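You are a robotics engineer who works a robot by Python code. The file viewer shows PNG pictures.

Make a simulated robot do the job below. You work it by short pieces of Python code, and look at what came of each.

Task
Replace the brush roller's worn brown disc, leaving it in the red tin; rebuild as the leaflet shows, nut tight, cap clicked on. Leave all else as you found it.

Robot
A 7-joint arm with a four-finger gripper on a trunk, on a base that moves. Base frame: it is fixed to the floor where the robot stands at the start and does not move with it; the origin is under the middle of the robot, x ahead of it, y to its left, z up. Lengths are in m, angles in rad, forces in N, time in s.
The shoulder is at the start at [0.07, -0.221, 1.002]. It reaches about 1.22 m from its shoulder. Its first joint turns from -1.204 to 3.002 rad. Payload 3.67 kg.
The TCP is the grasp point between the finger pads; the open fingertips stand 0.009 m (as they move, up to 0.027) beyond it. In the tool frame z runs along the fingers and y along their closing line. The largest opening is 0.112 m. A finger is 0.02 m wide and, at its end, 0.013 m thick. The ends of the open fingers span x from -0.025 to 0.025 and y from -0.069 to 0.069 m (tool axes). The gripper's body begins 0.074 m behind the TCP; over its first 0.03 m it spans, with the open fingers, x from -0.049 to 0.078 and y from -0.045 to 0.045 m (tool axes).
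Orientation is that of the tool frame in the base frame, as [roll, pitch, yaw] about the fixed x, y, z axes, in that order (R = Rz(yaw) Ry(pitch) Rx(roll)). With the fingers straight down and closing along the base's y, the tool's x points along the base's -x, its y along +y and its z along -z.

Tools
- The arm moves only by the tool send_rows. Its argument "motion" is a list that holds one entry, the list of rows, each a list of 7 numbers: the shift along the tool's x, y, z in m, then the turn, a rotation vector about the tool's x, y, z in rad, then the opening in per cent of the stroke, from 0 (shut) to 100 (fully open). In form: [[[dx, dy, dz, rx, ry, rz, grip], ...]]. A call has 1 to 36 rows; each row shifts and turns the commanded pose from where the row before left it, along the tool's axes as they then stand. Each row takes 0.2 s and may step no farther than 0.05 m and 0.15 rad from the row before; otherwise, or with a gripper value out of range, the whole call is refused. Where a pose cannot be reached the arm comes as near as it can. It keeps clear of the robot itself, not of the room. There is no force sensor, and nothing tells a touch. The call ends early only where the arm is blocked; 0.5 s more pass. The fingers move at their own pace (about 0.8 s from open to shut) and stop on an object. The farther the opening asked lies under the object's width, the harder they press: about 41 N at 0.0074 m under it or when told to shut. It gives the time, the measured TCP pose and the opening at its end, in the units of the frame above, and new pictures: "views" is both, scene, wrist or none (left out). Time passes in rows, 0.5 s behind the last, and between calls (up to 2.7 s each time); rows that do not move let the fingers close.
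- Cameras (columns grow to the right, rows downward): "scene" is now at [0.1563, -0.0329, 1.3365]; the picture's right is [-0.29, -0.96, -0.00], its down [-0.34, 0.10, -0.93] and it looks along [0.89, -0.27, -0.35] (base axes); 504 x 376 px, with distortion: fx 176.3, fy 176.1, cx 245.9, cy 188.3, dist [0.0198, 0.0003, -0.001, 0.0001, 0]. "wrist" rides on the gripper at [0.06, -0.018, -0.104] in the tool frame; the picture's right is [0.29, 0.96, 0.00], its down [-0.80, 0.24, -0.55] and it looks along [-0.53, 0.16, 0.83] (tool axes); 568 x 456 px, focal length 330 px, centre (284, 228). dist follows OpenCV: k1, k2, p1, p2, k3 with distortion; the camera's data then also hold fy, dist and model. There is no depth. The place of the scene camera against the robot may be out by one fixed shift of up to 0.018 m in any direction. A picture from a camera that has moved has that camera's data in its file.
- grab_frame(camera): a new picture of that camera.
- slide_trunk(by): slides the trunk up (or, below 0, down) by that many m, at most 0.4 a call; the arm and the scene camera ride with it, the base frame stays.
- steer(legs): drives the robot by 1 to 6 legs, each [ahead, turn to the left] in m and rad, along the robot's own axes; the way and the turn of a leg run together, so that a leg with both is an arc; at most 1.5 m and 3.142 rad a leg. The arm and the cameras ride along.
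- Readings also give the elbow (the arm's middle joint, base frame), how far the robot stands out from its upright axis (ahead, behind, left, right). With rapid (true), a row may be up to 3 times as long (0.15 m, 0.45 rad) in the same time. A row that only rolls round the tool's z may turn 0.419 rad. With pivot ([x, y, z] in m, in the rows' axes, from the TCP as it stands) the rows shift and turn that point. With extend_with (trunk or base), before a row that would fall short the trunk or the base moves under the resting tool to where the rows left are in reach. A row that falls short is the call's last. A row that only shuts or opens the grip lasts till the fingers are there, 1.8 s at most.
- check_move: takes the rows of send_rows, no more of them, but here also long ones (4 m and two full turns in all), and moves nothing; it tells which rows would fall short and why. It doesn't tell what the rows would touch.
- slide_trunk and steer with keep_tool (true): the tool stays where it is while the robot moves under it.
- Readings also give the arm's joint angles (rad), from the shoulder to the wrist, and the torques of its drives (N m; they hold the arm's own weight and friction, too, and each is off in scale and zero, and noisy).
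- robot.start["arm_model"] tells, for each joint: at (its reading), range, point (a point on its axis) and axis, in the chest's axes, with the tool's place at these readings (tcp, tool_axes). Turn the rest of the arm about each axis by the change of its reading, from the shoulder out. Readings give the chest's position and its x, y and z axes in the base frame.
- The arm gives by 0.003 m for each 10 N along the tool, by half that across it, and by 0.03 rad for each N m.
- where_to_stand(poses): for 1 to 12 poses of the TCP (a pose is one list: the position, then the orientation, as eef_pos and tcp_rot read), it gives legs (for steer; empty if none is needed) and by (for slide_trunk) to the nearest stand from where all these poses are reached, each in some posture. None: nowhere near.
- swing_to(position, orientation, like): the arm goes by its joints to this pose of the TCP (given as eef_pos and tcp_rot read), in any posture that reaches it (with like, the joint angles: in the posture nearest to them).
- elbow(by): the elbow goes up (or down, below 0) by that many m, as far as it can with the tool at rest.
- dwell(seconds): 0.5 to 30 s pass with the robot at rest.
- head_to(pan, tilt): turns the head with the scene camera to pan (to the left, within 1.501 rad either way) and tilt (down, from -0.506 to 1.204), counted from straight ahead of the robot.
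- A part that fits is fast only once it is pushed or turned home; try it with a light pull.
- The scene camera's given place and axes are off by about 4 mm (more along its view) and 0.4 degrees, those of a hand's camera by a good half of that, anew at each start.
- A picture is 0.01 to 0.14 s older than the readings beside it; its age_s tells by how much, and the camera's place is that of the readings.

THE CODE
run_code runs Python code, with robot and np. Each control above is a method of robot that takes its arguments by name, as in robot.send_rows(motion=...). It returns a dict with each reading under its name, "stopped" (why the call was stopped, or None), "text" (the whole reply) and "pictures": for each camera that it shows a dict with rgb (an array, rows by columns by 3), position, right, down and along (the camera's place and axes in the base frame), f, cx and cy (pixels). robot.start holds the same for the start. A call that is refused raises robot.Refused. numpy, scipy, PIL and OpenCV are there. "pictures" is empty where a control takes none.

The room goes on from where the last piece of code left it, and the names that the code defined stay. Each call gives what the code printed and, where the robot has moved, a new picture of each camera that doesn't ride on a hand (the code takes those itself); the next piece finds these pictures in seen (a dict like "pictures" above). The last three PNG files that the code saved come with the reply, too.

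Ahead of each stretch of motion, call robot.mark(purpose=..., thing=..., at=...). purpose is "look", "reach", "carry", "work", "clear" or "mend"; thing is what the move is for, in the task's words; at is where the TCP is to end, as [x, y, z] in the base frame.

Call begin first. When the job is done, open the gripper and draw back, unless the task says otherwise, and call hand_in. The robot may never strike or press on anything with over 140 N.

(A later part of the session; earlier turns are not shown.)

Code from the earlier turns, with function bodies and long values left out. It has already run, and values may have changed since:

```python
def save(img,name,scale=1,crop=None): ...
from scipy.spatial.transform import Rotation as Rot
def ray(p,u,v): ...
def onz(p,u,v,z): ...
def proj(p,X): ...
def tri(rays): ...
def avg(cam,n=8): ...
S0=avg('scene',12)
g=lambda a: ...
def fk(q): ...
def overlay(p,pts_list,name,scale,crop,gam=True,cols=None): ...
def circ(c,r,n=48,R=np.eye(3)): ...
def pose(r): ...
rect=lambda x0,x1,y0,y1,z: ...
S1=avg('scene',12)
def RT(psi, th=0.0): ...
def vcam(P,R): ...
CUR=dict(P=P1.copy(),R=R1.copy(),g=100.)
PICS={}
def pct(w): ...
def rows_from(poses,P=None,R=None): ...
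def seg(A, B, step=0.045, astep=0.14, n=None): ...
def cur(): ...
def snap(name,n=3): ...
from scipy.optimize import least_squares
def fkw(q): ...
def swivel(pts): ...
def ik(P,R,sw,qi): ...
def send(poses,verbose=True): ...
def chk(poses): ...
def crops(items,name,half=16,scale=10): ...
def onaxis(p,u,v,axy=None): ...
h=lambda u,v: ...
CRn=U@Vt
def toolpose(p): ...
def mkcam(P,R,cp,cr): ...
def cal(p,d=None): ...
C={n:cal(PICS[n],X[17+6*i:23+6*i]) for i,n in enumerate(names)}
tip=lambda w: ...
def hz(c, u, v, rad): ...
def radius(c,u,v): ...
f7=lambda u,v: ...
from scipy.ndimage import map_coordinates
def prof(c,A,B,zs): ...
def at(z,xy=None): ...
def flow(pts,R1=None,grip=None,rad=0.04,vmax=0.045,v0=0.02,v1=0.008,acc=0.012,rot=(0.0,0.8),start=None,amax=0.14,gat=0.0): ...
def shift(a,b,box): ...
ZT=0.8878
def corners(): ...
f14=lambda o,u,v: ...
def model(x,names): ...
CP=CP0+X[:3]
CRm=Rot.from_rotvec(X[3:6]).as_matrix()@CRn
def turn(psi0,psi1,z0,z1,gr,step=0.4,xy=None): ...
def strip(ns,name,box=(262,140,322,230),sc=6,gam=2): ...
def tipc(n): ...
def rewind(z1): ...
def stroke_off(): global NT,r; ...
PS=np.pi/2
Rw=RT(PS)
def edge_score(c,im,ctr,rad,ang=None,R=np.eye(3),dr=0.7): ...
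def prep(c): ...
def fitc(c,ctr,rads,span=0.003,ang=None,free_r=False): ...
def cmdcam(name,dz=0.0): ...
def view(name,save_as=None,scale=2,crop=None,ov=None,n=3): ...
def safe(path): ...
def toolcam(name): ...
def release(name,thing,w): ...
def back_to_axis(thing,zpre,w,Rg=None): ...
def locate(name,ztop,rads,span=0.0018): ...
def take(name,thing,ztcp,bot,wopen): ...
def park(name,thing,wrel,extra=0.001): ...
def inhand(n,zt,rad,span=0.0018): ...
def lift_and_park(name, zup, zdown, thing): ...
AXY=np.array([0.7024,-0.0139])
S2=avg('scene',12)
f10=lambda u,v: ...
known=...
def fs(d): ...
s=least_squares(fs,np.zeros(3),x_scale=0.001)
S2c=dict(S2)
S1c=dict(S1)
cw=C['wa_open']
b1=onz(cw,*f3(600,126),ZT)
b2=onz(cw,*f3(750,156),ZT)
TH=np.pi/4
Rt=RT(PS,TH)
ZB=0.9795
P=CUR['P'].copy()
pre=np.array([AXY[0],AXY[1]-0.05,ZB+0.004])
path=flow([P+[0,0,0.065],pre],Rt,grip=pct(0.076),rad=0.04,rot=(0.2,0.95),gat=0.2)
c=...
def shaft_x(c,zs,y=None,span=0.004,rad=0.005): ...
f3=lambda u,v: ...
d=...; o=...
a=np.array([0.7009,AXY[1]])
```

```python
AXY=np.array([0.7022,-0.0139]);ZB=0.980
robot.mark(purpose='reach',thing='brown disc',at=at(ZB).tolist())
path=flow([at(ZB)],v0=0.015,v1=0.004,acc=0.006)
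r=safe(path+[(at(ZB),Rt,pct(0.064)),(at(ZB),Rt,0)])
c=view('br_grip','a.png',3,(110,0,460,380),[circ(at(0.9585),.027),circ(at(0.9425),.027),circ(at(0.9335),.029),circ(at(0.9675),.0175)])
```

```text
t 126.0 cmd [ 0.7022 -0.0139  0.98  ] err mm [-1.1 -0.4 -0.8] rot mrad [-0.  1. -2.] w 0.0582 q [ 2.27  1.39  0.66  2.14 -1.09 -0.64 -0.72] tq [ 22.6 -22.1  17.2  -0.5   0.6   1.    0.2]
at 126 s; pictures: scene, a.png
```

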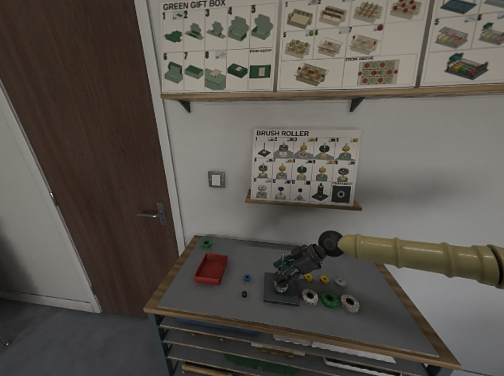

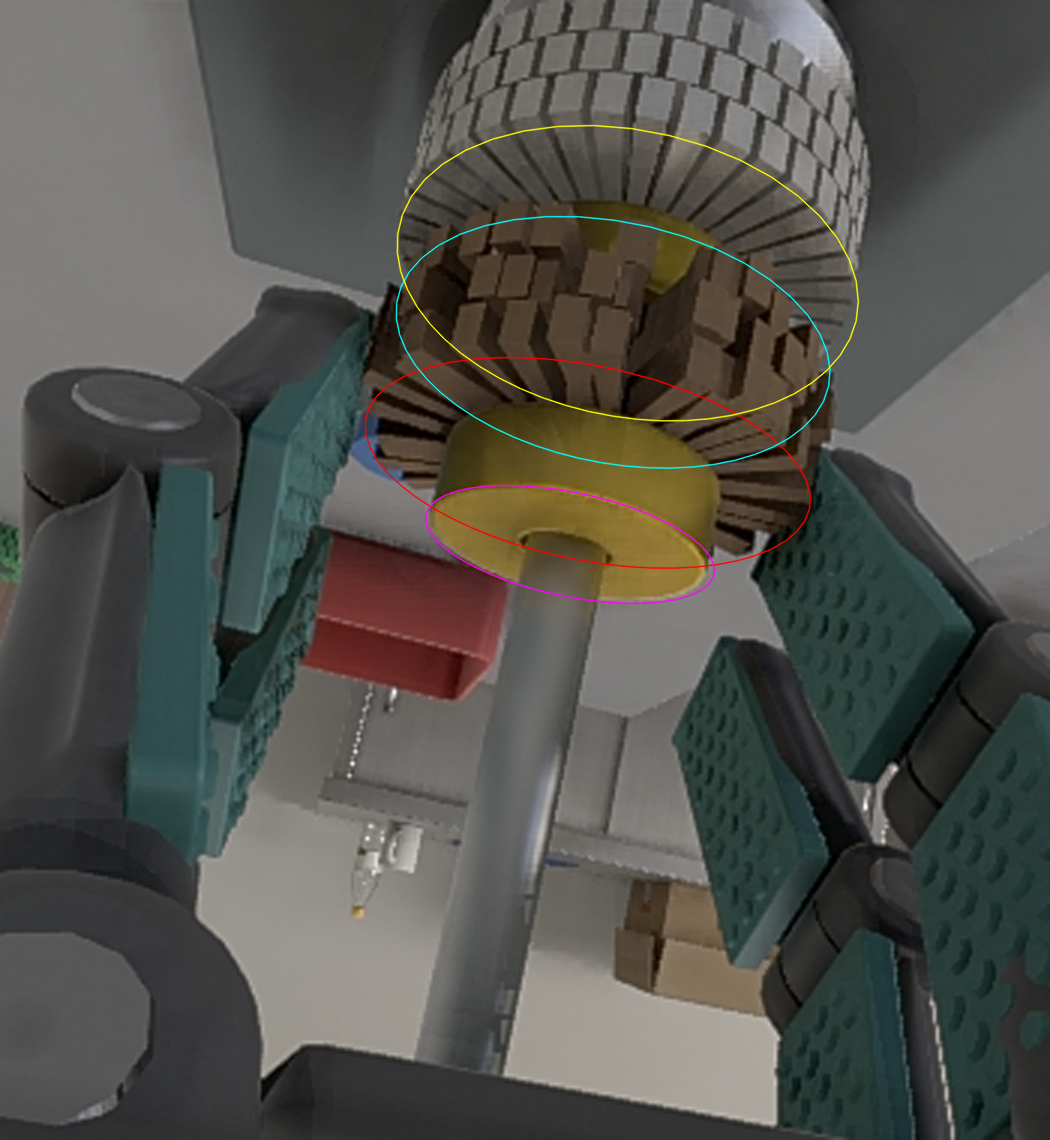

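```python
TIN=np.array([0.753,0.293])
robot.mark(purpose='carry',thing='brown disc',at=at(0.9275,TIN).tolist())
path=flow([at(1.126)],v0=0.005,v1=0.008,acc=0.004,vmax=0.018)
r=safe(path)
dz=1.126-ZB
c=view('br_up','a.png',3,(110,0,460,380),[circ(at(0.9585+dz),.027),circ(at(0.9425+dz),.027),circ(at(1.071),.0039),circ(at(0.9675+dz),.0175)])
```

```text
t 128.8 cmd [ 0.7022 -0.0139  1.126 ] err mm [ 0.   1.1 -0.8] rot mrad [-0.  2. -1.] w 0.0582 q [ 2.48  1.4   0.75  2.13 -1.   -0.88 -0.59] tq [ 22.2 -27.   16.7  -4.1   0.7   1.2   0.3]
at 129 s; pictures: scene, a.png
```

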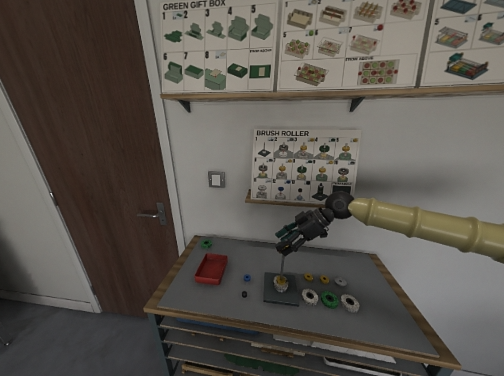

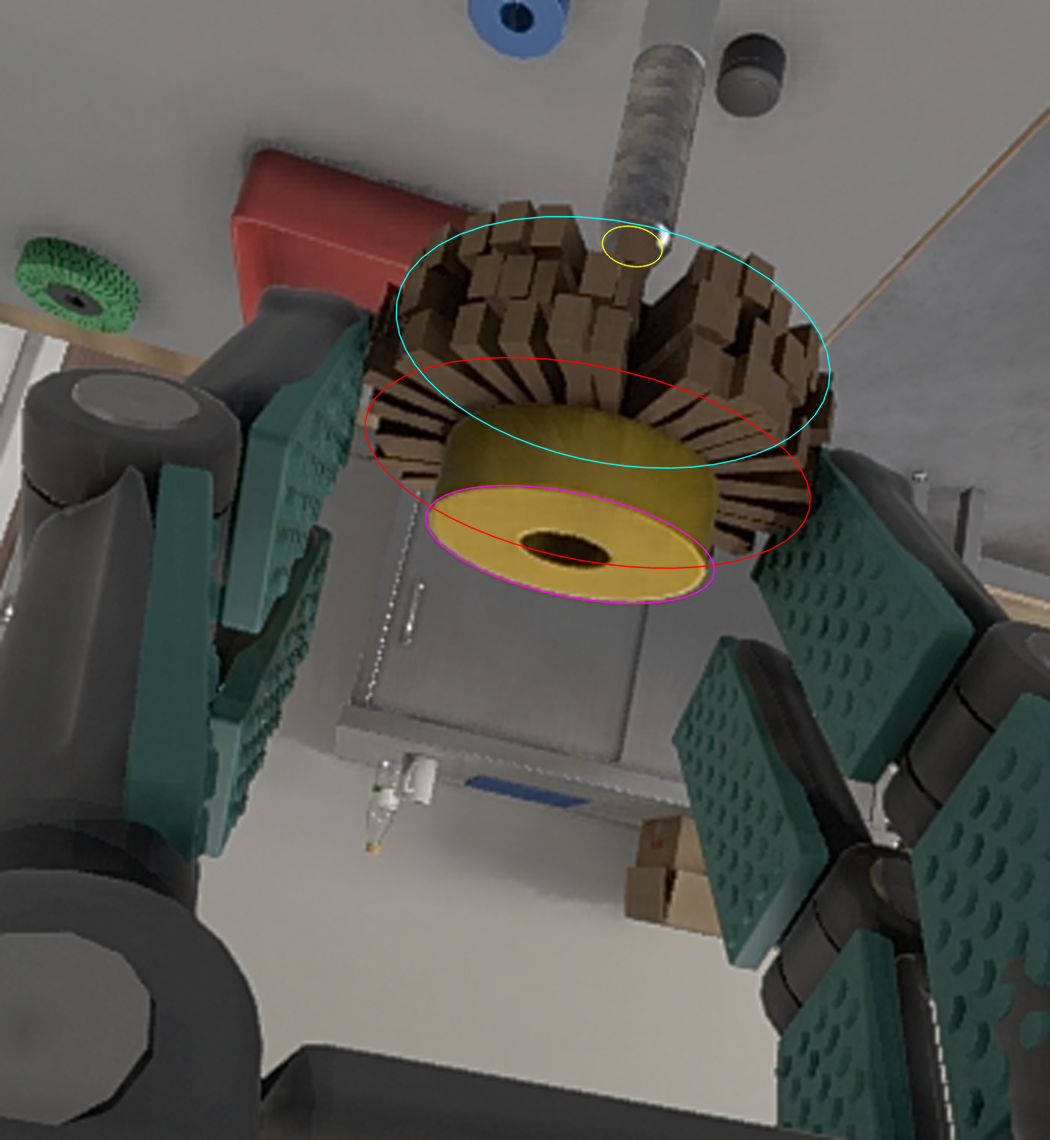

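```python
path=flow([at(1.135,AXY+[0.005,0.03]),at(1.135,TIN+[0,-0.03]),at(1.09,TIN)],rad=[0.02,0.04],v0=0.012,acc=0.008,vmax=0.04,v1=0.02)
r=safe(path)
c=view('tin_pre','a.png',2)
CH=np.array(r['chest position']);CR=np.array(r['chest axes']).T
qn=np.array(r['joint angles']);sw=swivel(fkw(qn)[2]);print('swivel',sw,r['elbow'])
def clear_spindle(P,R,sw,qi):
    q,e,el=ik(P,R,sw,qi);pts=fkw(q)[2];t=np.linspace(0,1,50)[:,None]
    fa=pts[3]+(pts[5]-pts[3])*t;return np.linalg.norm(fa-at(1.071),axis=1).min(),q.round(2),el.round(2)
for s_ in (sw-0.2,sw,sw+0.2): print(s_,clear_spindle(at(0.9275,TIN),Rt,s_,qn))
```

```text
t 131.5 cmd [0.753 0.293 1.09 ] err mm [0.  0.7 0.3] rot mrad [-0.  2. -3.] w 0.0582 q [ 2.14  0.71  0.89  1.83 -0.87 -0.46 -0.46] tq [44.8 -8.6 17.7 -6.6  0.2  1.3  0.3]
swivel 1.0720667070805714 [0.6243, -0.2976, 1.4062]
0.8720667070805714 (np.float64(0.10543137467161408), array([ 2.03,  0.59,  0.68,  1.81, -0.49, -0.18, -0.91]), array([ 0.65, -0.24,  1.37]))
1.0720667070805714 (np.float64(0.0877033976584689), array([ 1.89,  0.7 ,  0.89,  1.81, -1.08, -0.3 , -0.43]), array([ 0.66, -0.28,  1.31]))
1.2720667070805713 (np.float64(0.06772008600304776), array([ 1.72,  0.78,  1.14,  1.81, -1.34, -0.45, -0.27]), array([ 0.66, -0.31,  1.24]))
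at 131 s; pictures: scene, a.png
```

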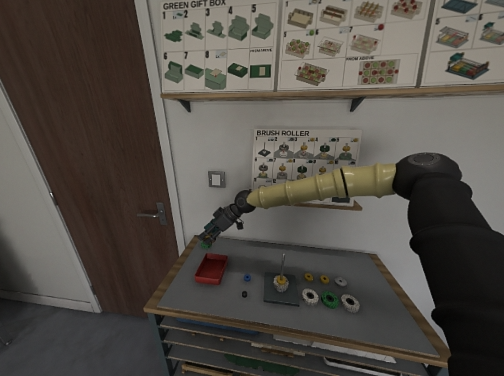

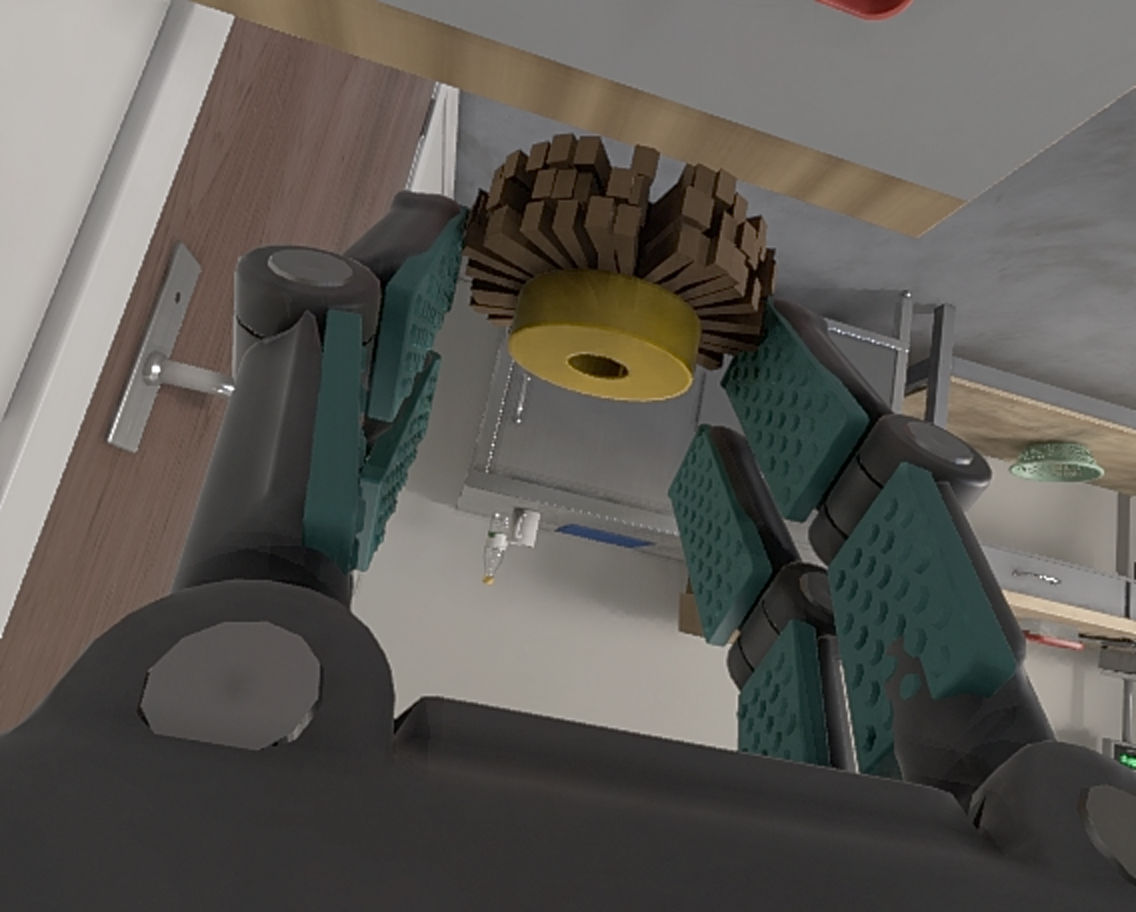

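```python
path=flow([at(0.9285,TIN)],v0=0.015,acc=0.008,vmax=0.035,v1=0.003)
r=safe(path)
c=view('tin_down','a.png',2,None,[np.array([[.683,.345,.92],[.684,.235,.92],[.824,.236,.92],[.824,.346,.92],[.683,.345,.92]])])
print(r['elbow'])
```

```text
t 133.5 cmd [0.753  0.293  0.9285] err mm [0.5 0.3 3.3] rot mrad [-0. -5. -5.] w 0.0582 q [ 1.94  0.67  0.82  1.81 -0.97 -0.26 -0.5 ] tq [40.2 -4.6 11.5 -4.4 -0.   0.2  0.5]
[0.6547, -0.2659, 1.3337]
at 134 s; pictures: scene, a.png
```

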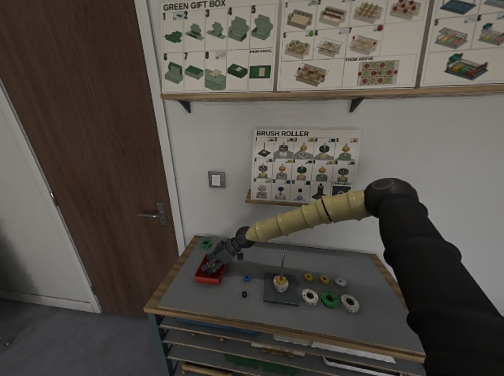

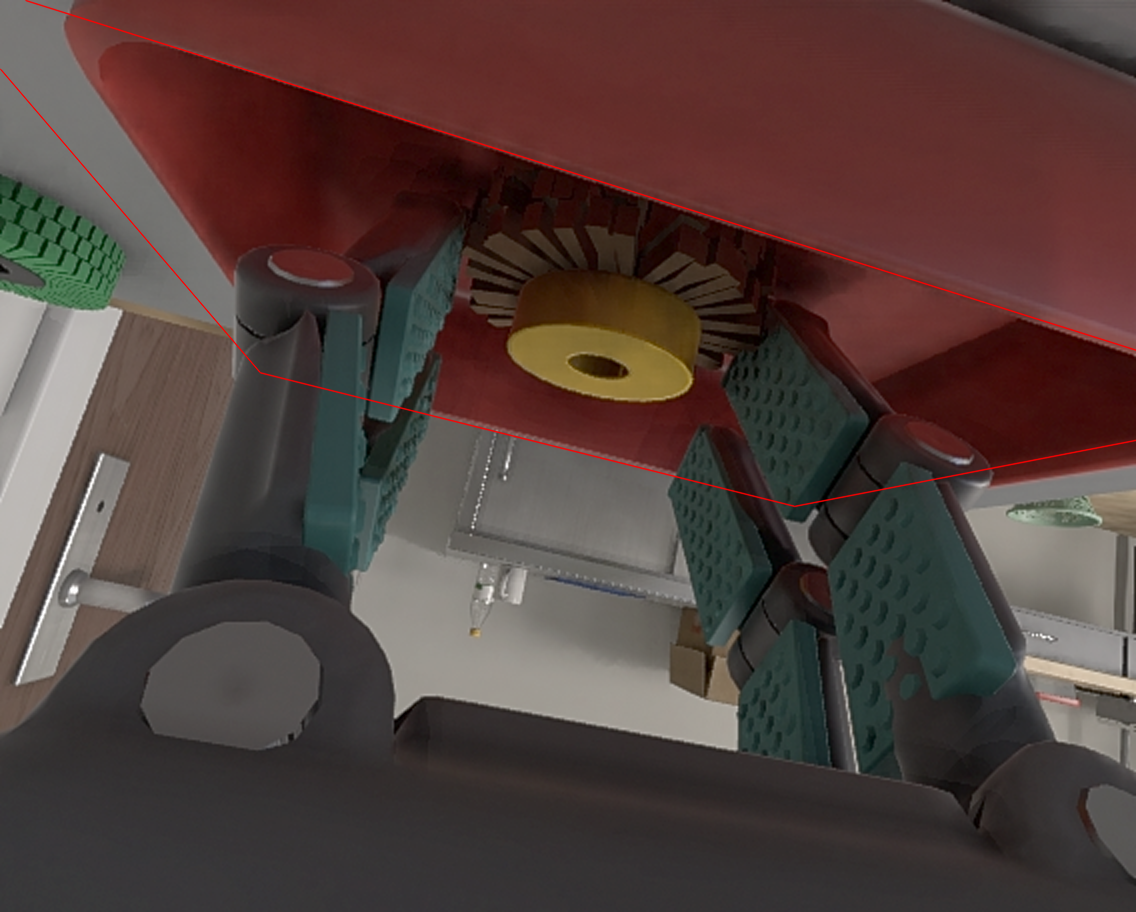

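```python
robot.mark(purpose='clear',thing='brown disc',at=at(0.9318,TIN).tolist())
r=send([(at(0.9318,TIN),Rt,0),(at(0.9318,TIN),Rt,pct(0.074))])
c=view('tin_rel','a.png',2)
# wall and switch
c3=C['w3'];print('table back edge',onz(c3,225/2,528/2,ZT),onz(c3,560/2,714/2,ZT))
cw=C['wa_pre'] ; cn=C['nut_pre'];print(onz(cn,1130/2,350/2,ZT),onz(cn,1012/2,660/2,ZT),onz(cn,1135/2,368/2,ZT))
for uv in [(615,390),(672,447)]:
    o,d=ray(S1c,uv[0]/3,uv[1]/3);print('switch',o+d*(0.99-o[0])/d[0])
cb=C['br_up'];print('green',onz(cb,110+72/3-.5,300/3-.5,0.904))
for psi in (np.pi/2,0.0):
    print(psi,ik(np.array([0.921,0.385,0.917]),RT(psi),1.0,np.array(r['joint angles'])))
```

```text
t 134.2 cmd [0.753  0.293  0.9318] err mm [ 0.9 -0.1 -0.5] rot mrad [-0. -5. -5.] w 0.0736 q [ 1.94  0.67  0.82  1.81 -0.97 -0.26 -0.5 ] tq [45.1 -5.4 17.4 -4.6  0.3  1.1  0.3]
table back edge [ 0.983  -0.1165  0.8878] [0.9813 0.1884 0.8878]
[ 0.9814 -0.121   0.8878] [ 0.9896 -0.3665  0.8878] [ 0.9879 -0.132   0.8878]
switch [0.99   0.3663 1.2923]
switch [0.99   0.2783 1.2063]
green [0.9137 0.3822 0.904 ]
1.5707963267948966 (array([ 1.7228,  0.1571,  0.9904,  0.8388, -1.0693, -1.2781, -0.5611]), np.float64(6.661338147750939e-15), array([0.6465, 0.0086, 1.2602]))
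0.0 (array([ 1.7227,  0.1569,  0.9904,  0.8385, -1.0693, -1.2781,  1.0096]), np.float64(3.730349362740526e-13), array([0.6465, 0.0087, 1.2601]))
at 134 s; pictures: scene, a.png
```

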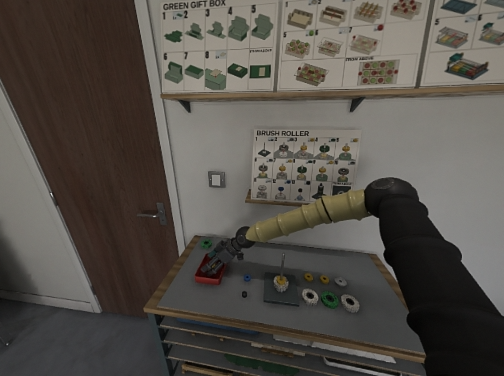

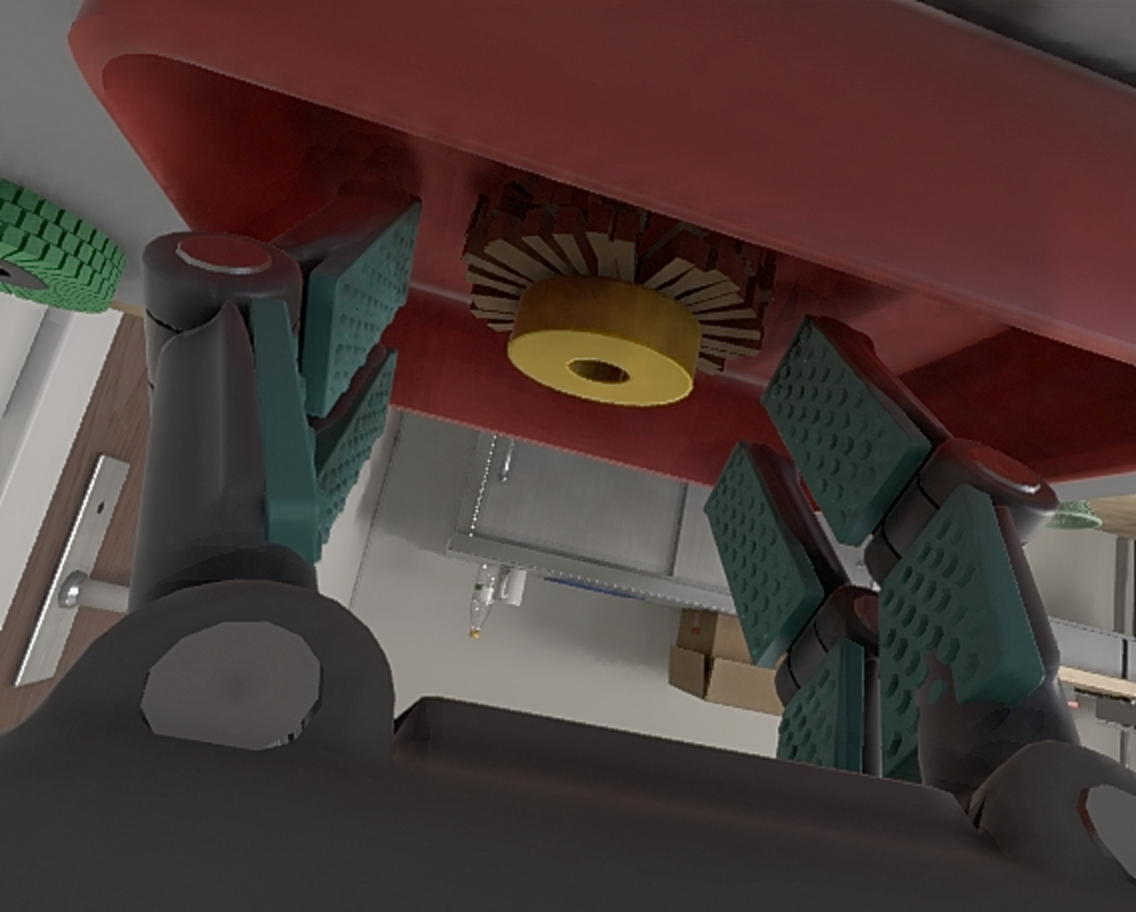

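```python
robot.mark(purpose='reach',thing='new green disc',at=[0.914,0.383,0.917])
path=flow([at(1.0,TIN),[0.895,0.375,1.0],[0.908,0.383,0.962]],Rw,grip=pct(0.07),rad=[0.03,0.03],v0=0.012,rot=(0.2,0.8),gat=0.3);print(len(path))
r=safe(path)
c=view('ng_pre','a.png',2)
c=cmdcam('ng_pre',-0.0003)
a,dr,sc=fitc(c,[0.915,0.383,ZT+0.0162],[(0.014,0)],0.008,free_r=True);print(a,dr,sc)
a2,dr2,sc=fitc(c,a,[(0.029,0)],0.002,free_r=True);print(a2,dr2,sc)
u,v=proj(c,a)[0].astype(int)
overlay(c,[circ(a,.014+dr),circ(a2,.029+dr2),circ(a2-[0,0,.016],.029+dr2)],'b.png',6,(u-75,v-85,u+75,v+70))
```

```text
11
t 136.9 cmd [0.908 0.383 0.962] err mm [-0.7  0.6 -0.5] rot mrad [-4.  2. -2.] w 0.0695 q [ 1.87  0.11  0.75  0.91 -0.81 -1.22 -0.6 ] tq [ 59.8   1.2   8.9 -12.3  -0.    0.1   0.4]
[0.9116 0.3785 0.904 ] 4.41876501514371e-05 0.7904938576019714
[0.9119 0.3782 0.904 ] 2.3948973239060836e-05 0.5151156052795239
at 137 s; pictures: scene, a.png, b.png
```

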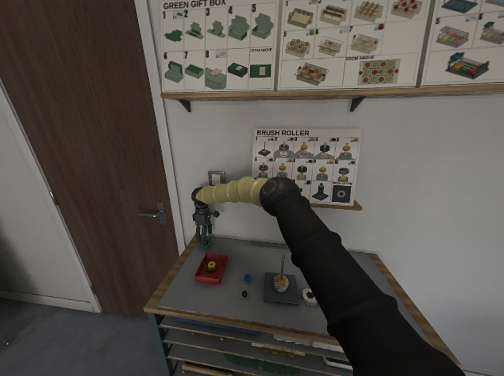

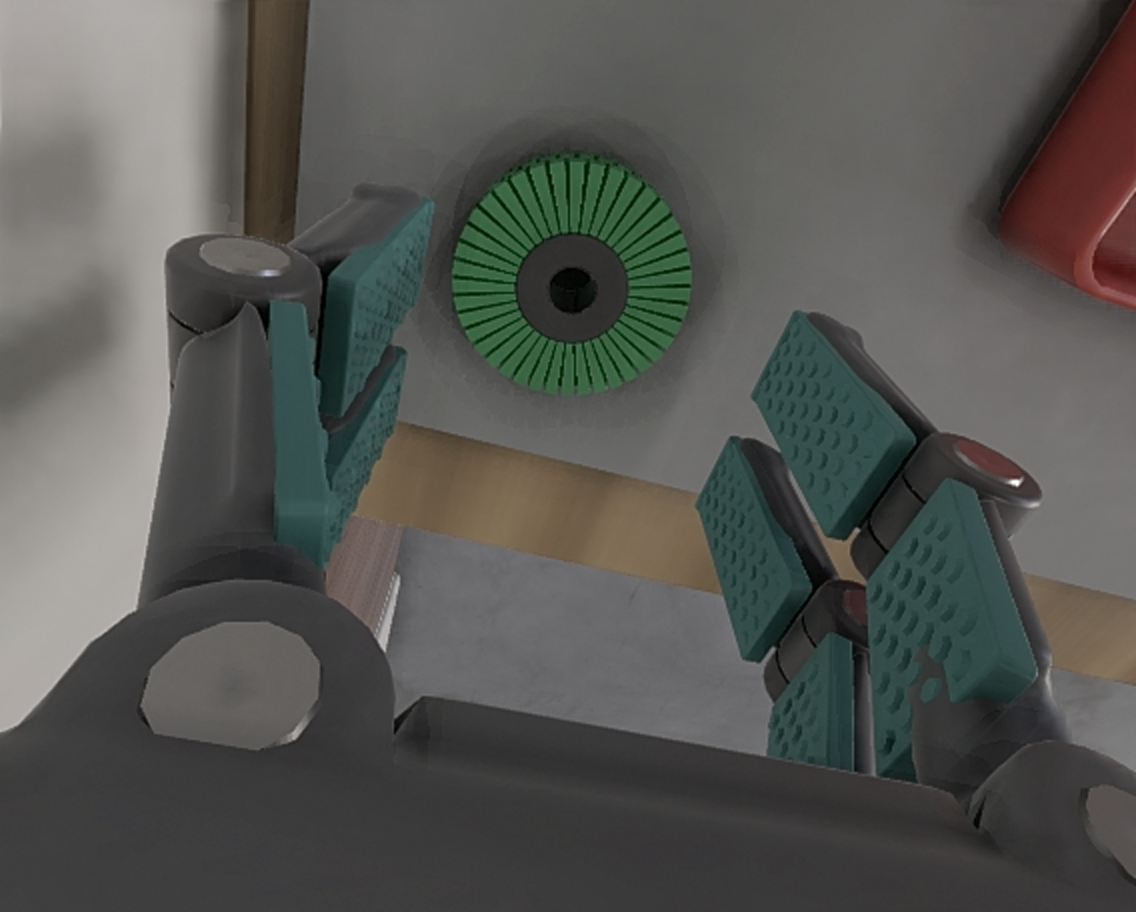

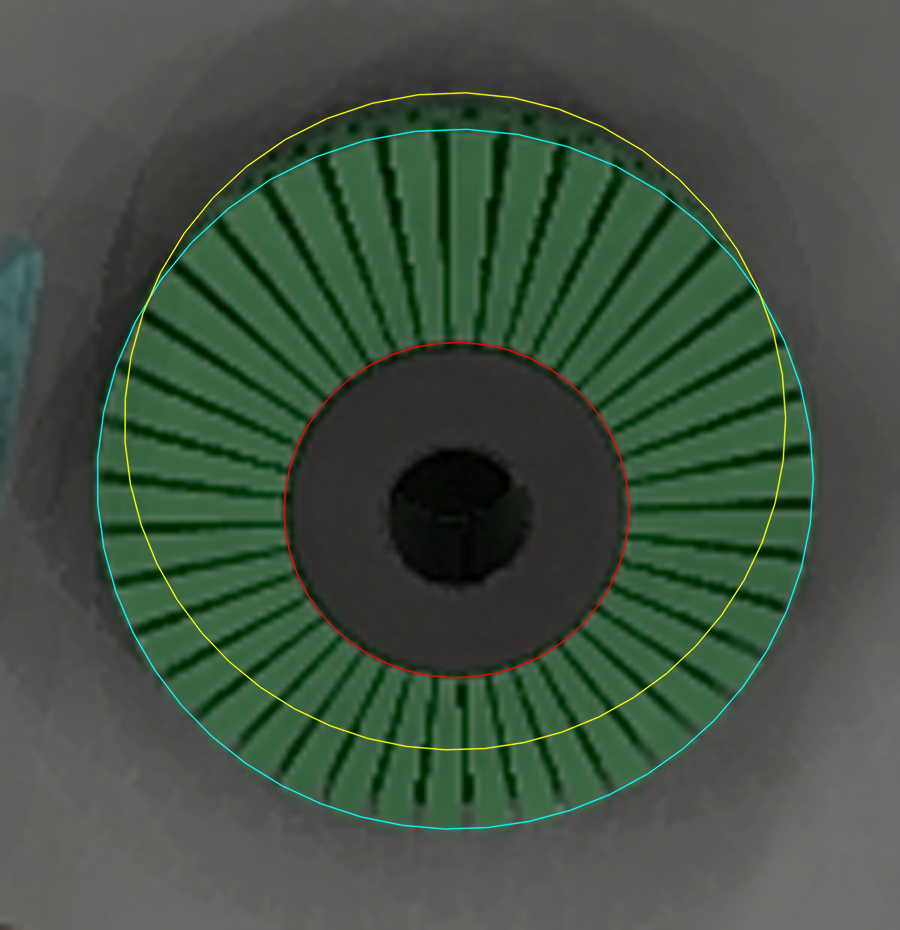

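```python
NG=np.array([0.9117,0.3784]);ZG=0.9226
robot.mark(purpose='reach',thing='new green disc',at=at(ZG,NG).tolist())
path=flow([at(ZG+0.02,NG),at(ZG,NG)],v0=0.015,v1=0.004,rad=0.01,acc=0.006)
r=safe(path+[(at(ZG,NG),Rw,pct(0.064)),(at(ZG,NG),Rw,0)])
c=view('ngr_grip');tc,a,dr=inhand('ngr_grip',ZT+0.0162-ZG,0.014)
overlay(tc,[circ(a,.014+dr),circ(a,.029)],'a.png',4,(180,90,410,290))
def mixcam(name):
    p=PICS[name];P=p['cmd'][0]+[0,0,-0.0005];A=np.stack([p['right'],p['down'],p['along']],1)
    R=Rot.from_matrix([p['meas'][1],A@CRn.T]).mean().as_matrix()
    c=mkcam(P,R,CP,CRm);c['cx']-=.5;c['cy']-=.5;c['rgb']=p['rgb'];return c
def plate_pts(x,z=0.8995,h=0.0640):
    Rz=Rot.from_euler('z',x[2]).as_matrix();return [np.array([x[0],x[1],z])+Rz@[i*h,j*h,0] for i,j in ((-1,-1),(1,-1),(1,1),(-1,1),(-1,-1))]
cc=mixcam('g2_pre');overlay(cc,[plate_pts([0.7024,-0.0139,0.033])],'b.png',5,(185,0,405,220))
```

```text
t 139.4 cmd [0.9117 0.3784 0.9226] err mm [-1.  -0.4 -2.2] rot mrad [-2.  4. -2.] w 0.0555 q [ 1.83  0.11  0.73  0.9  -0.81 -1.18 -0.61] tq [ 58.3   0.8   9.  -11.6   0.    0.1   0.3]
ngr_grip in hand [-0.0001  0.0012 -0.0186] dr 9e-05 0.84
at 139 s; pictures: scene, a.png, b.png
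```

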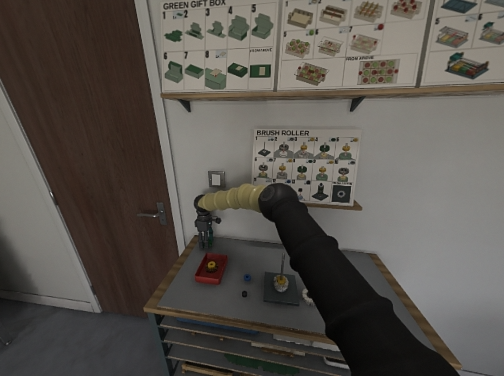

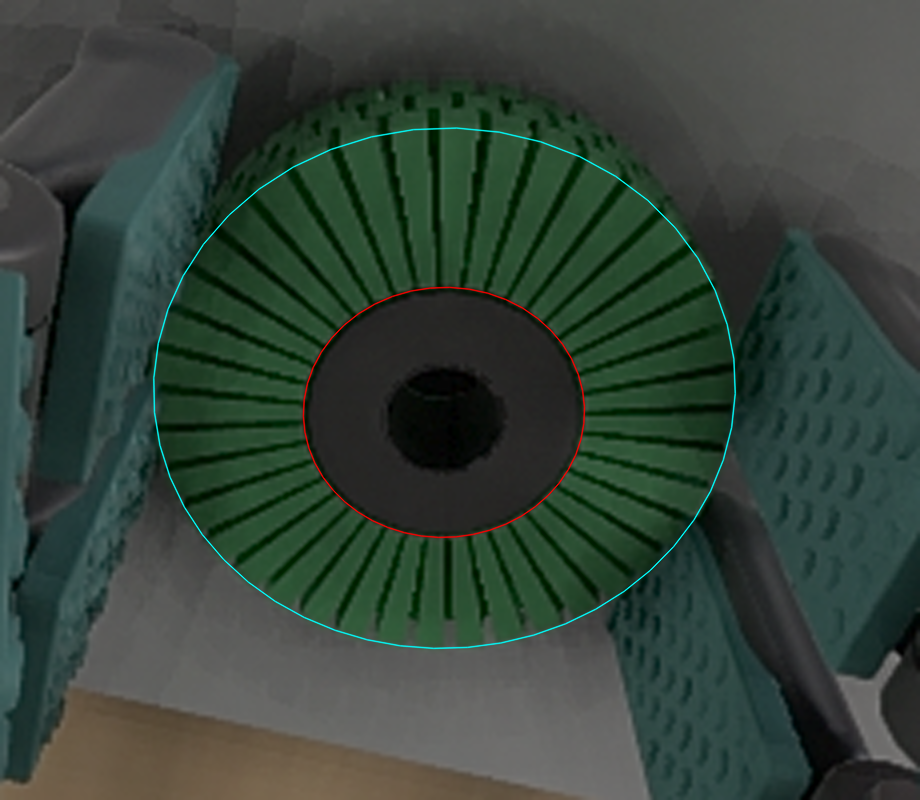

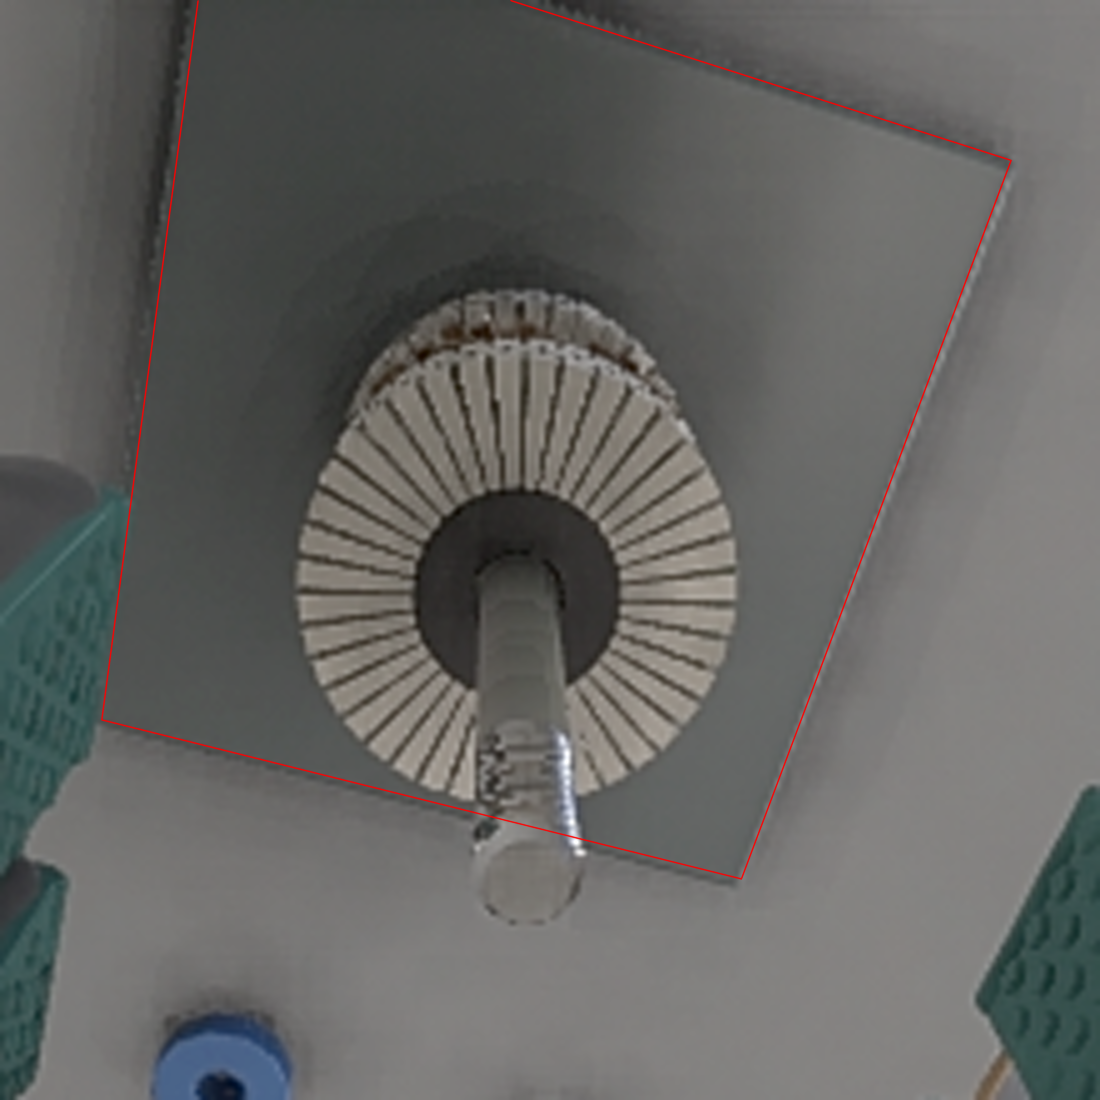

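```python
AXY=np.array([0.7021,-0.0140])
robot.mark(purpose='carry',thing='new green disc',at=at(1.0008).tolist())
path=flow([at(0.985,NG-[0.004,0]),[0.80,0.24,1.125],at(1.125,AXY+[0.006,0.09]),at(1.118,AXY+[0,0.042])],rad=[0.04,0.08,0.03],v0=0.008,v1=0.012);print(len(path))
r=safe(path)
c=view('ng_way','a.png',5,(185,0,405,220),[circ(at(1.0705),.0039),circ(at(0.942),.0175),circ(at(0.933),.029),plate_pts([0.7021,-0.014,0.033])])
inhand('ng_way',-0.0171,0.014);
```

```text
15
t 142.9 cmd [0.7021 0.028  1.118 ] err mm [-1.2  0.5 -1.8] rot mrad [-2.  4. -2.] w 0.0555 q [ 2.6   0.75  0.52  2.02 -0.99 -1.14 -0.36] tq [ 32.1 -16.7  12.9 -10.    0.2   0.1   0.3]
ng_way in hand [ 0.0002  0.0005 -0.0171] dr -7e-05 0.85
at 143 s; pictures: scene, a.png
```

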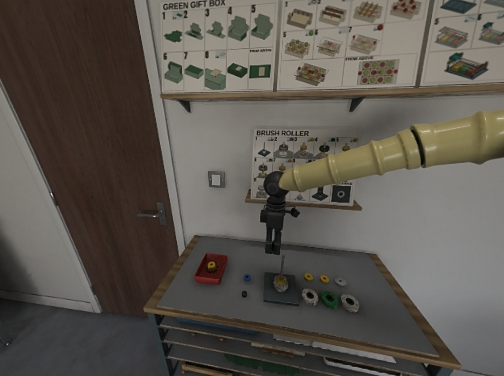

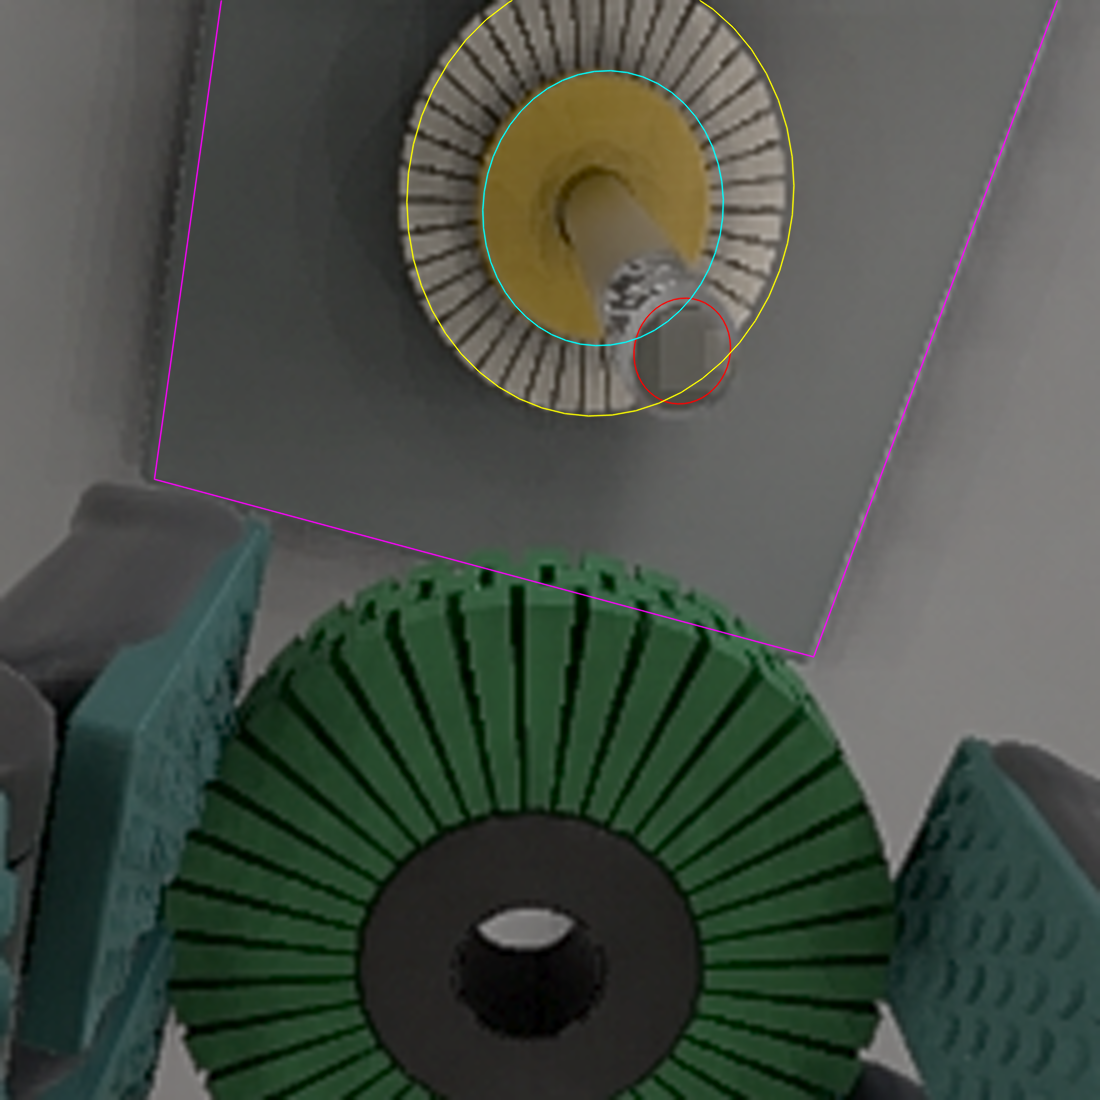

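```python
c=cmdcam('ng_way',-0.0013)
tp,dr,sc=fitc(c,at(1.0705),[(0.0039,0),(0.0052,-0.0015)],0.0012);print(tp,sc)
sp,dr,sc=fitc(c,at(0.942),[(0.0172,0)],0.0021,free_r=True);print(sp,dr,sc)
overlay(c,[circ(tp,.0039),circ(tp-[0,0,.0015],.0052),circ(sp,.0172+dr)],'b.png',12,(275,5,345,90))
AXY=np.array([0.7025,-0.0139])
T=AXY-[0.0002,0.0005]
path=flow([at(1.116,T),at(1.108,T)],rad=0.008,v0=0.012,v1=0.004,acc=0.006)+[(at(z,T),Rw,0) for z in (1.1055,1.103,1.1005,1.098)]
r=safe(path)
c=view('ng_in','a.png',5,(185,30,405,260),[circ(at(1.0705),.0039),circ(at(0.942),.0175),circ(at(0.933),.029),plate_pts([*AXY,0.033])])
inhand('ng_in',-0.0171,0.014);
```

```text
[ 0.7021 -0.0138  1.0705] 0.8140251006365611
[ 0.7035 -0.0139  0.942 ] -0.00037838956037767864 0.5839885322897438
t 144.9 cmd [ 0.7023 -0.0144  1.098 ] err mm [-1.2 -1.2 -1.3] rot mrad [ 0.  7. -2.] w 0.0555 q [ 2.63  0.82  0.46  2.06 -1.05 -1.14 -0.38] tq [ 31.6 -19.   13.7  -9.3  -0.3   0.    0.4]
ng_in in hand [ 0.0002  0.0005 -0.0171] dr -7e-05 0.85
at 145 s; pictures: scene, b.png, a.png
```

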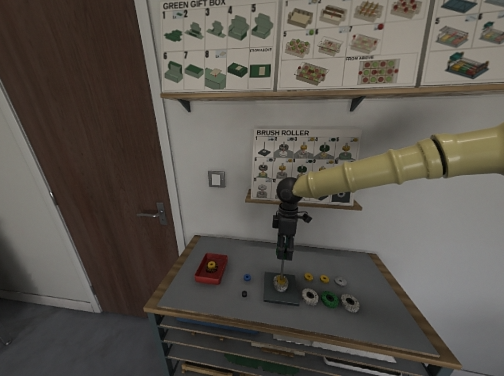

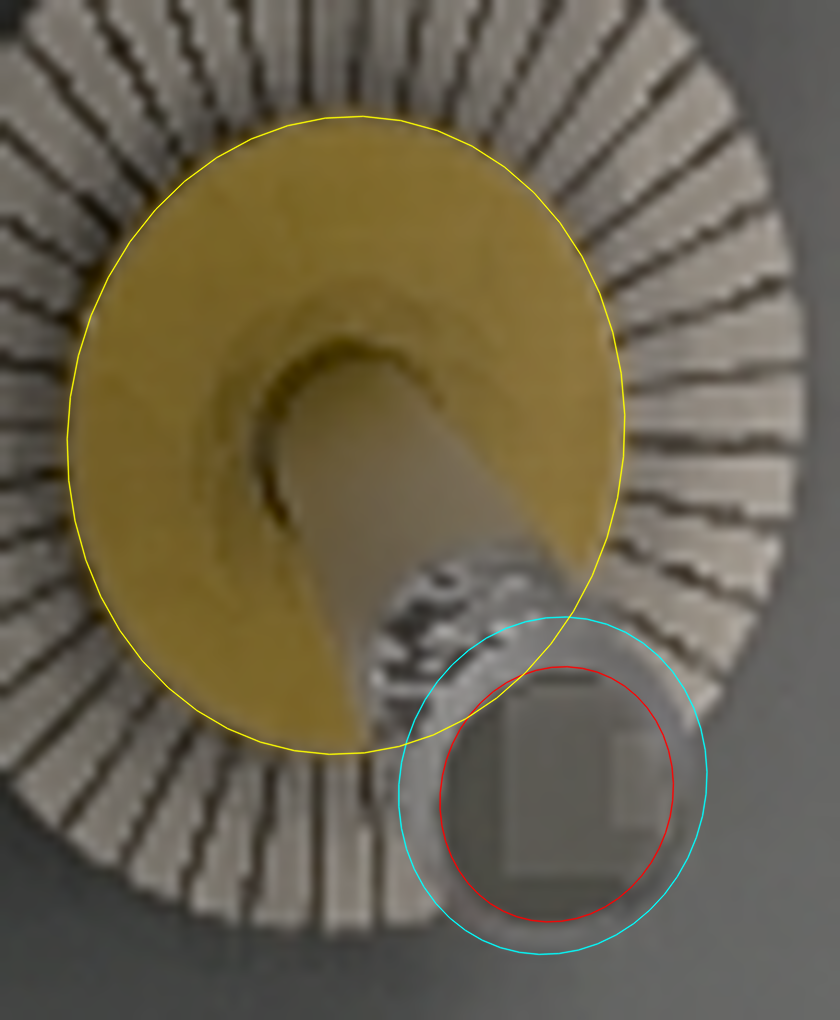

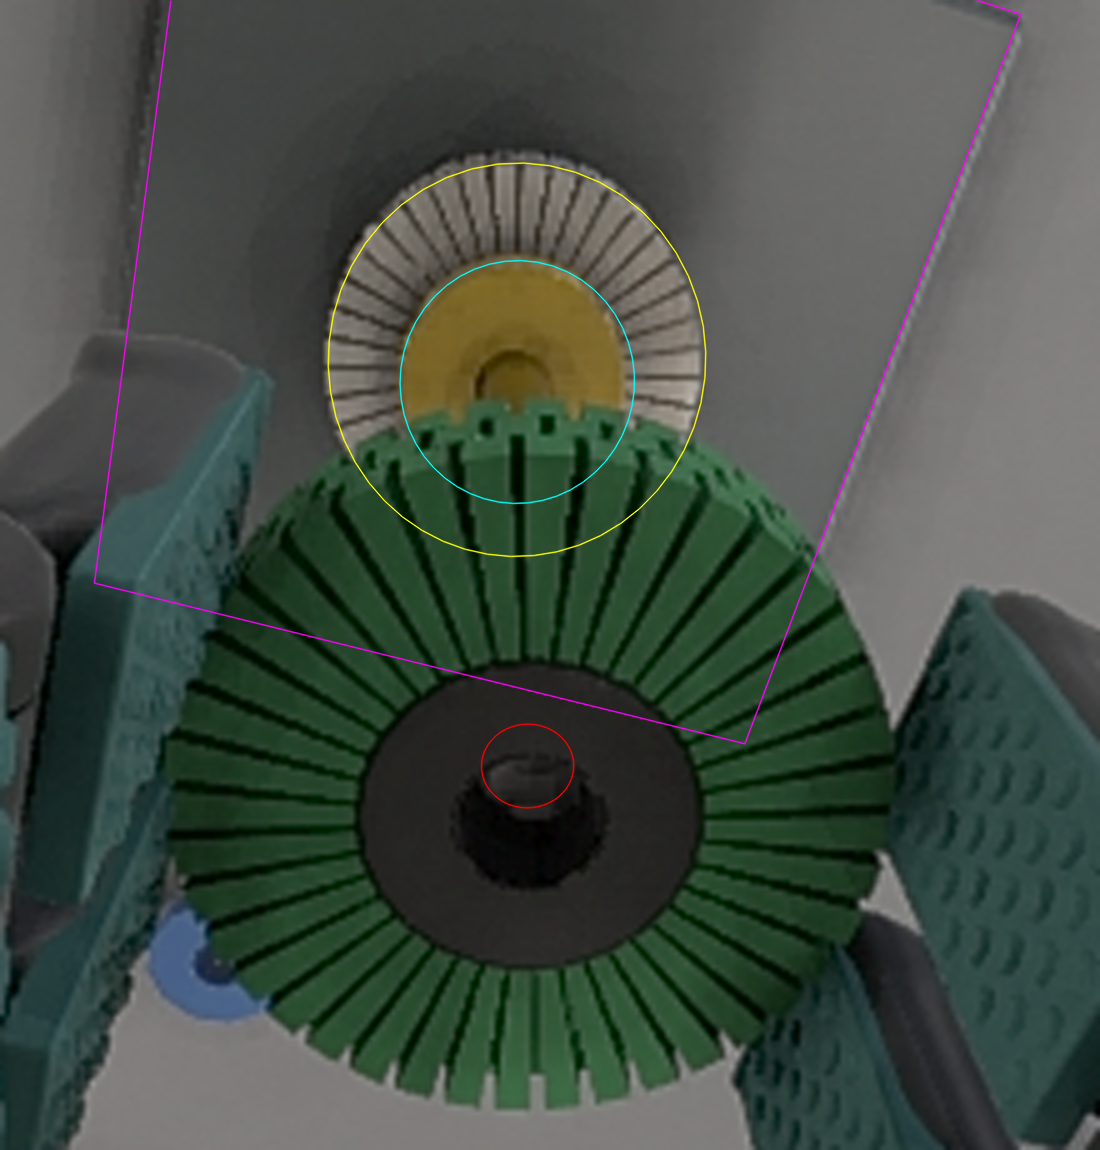

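```python
path=flow([at(1.001,T)],v0=0.008,v1=0.004,acc=0.004,vmax=0.02)
r=safe(path)
c=view('ng_low');inhand('ng_low',-0.0171,0.014)
robot.mark(purpose='clear',thing='new green disc',at=at(1.11,T).tolist())
r=send([(at(1.001,T),Rw,pct(0.068))])
c=view('ng_rel','a.png',4,(170,40,420,330),[circ(at(0.958),.014),circ(at(0.958),.029),circ(at(0.933),.029)])
```

```text
t 147.2 cmd [ 0.7023 -0.0144  1.001 ] err mm [-1.7  0.  -1. ] rot mrad [ 0.  5. -2.] w 0.0555 q [ 2.49  0.81  0.41  2.09 -1.18 -0.98 -0.31] tq [ 34.  -17.2  13.6  -6.7   0.1   0.2   0.3]
ng_low in hand [ 0.0001  0.0005 -0.0171] dr -8e-05 0.77
t 148.1 cmd [ 0.7023 -0.0144  1.001 ] err mm [-1.7 -0.5 -1.1] rot mrad [ 0.  5. -2.] w 0.0679 q [ 2.49  0.81  0.41  2.09 -1.18 -0.99 -0.31] tq [ 32.9 -17.8  12.9  -7.    0.    0.    0.4]
at 148 s; pictures: scene, a.png
```

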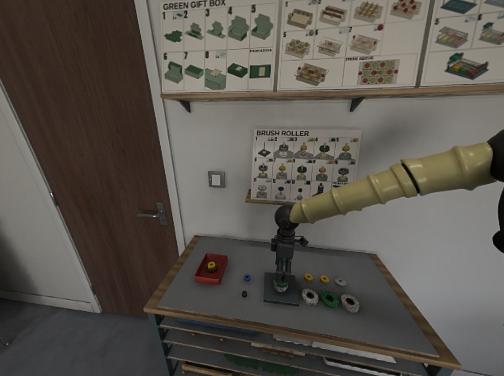

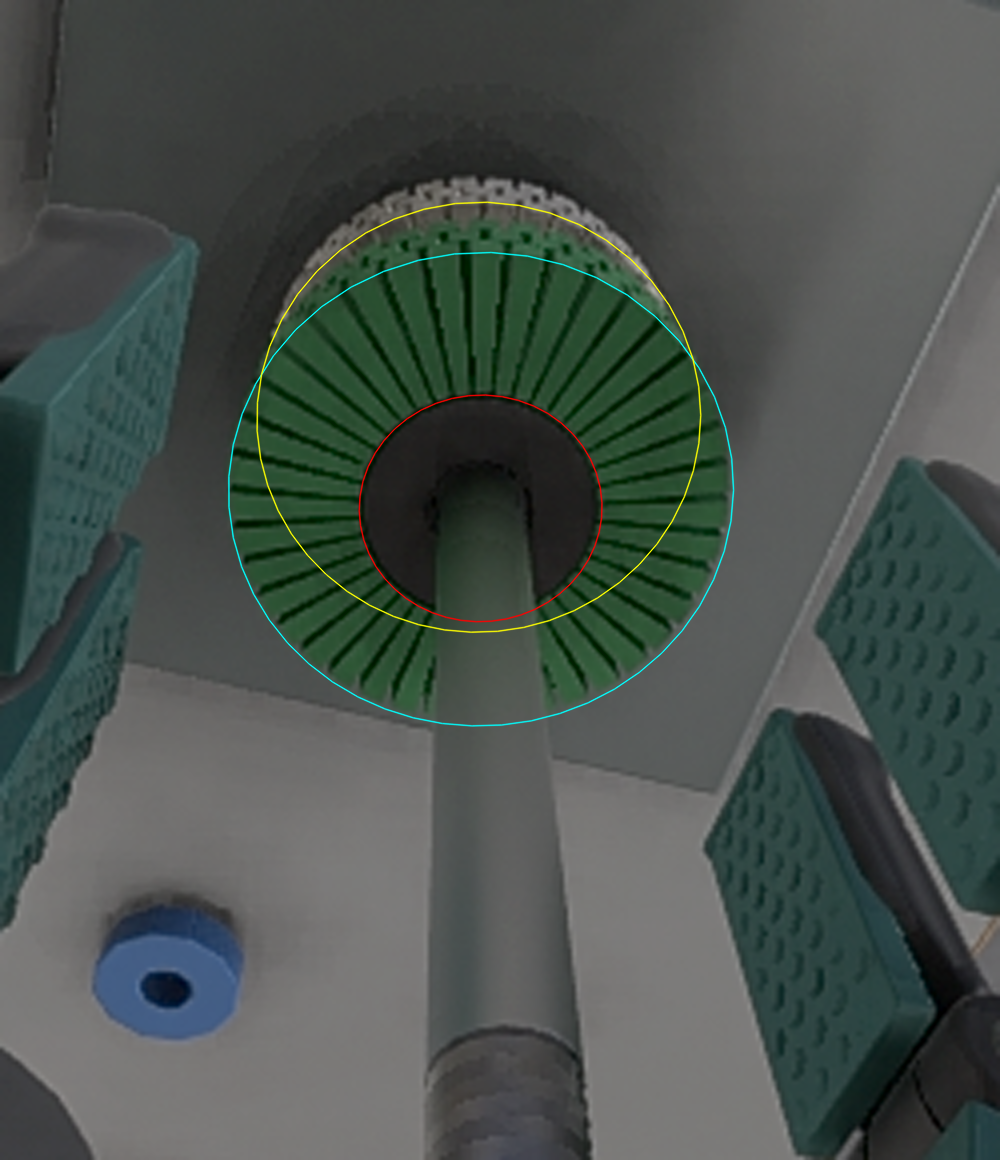

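```python
robot.mark(purpose='reach',thing='spacer',at=at(0.9415,TIN).tolist())
path=flow([at(1.06,T),at(1.06,T+[0.008,0.08]),at(1.03,TIN),at(0.975,TIN)],grip=pct(0.048),rad=[0.03,0.03,0.04],v0=0.012,gat=0.4);print(len(path))
r=safe(path)
c=view('s2_pre');c=cmdcam('s2_pre',-0.0008)
a,dr,sc=fitc(c,at(0.9192,TIN),[(0.0057,0),(0.017,-0.0005)],0.004);print(a,dr,sc)
overlay(c,[circ(a,.0057),circ(a-[0,0,.001],.0175),circ(a-[0,0,.009],.0175)],'a.png',4,(170,30,420,270))
```

```text
13
t 151.2 cmd [0.753 0.293 0.975] err mm [ 0.1  1.2 -2.6] rot mrad [ 3.  3. -3.] w 0.048 q [ 2.12  0.3   0.71  1.59 -0.94 -0.99 -0.26] tq [50.4 -0.7 13.4 -9.6  0.  -0.   0.3]
[0.7519 0.292  0.9192] 0 2.4413196963428163
at 151 s; pictures: scene, a.png
```

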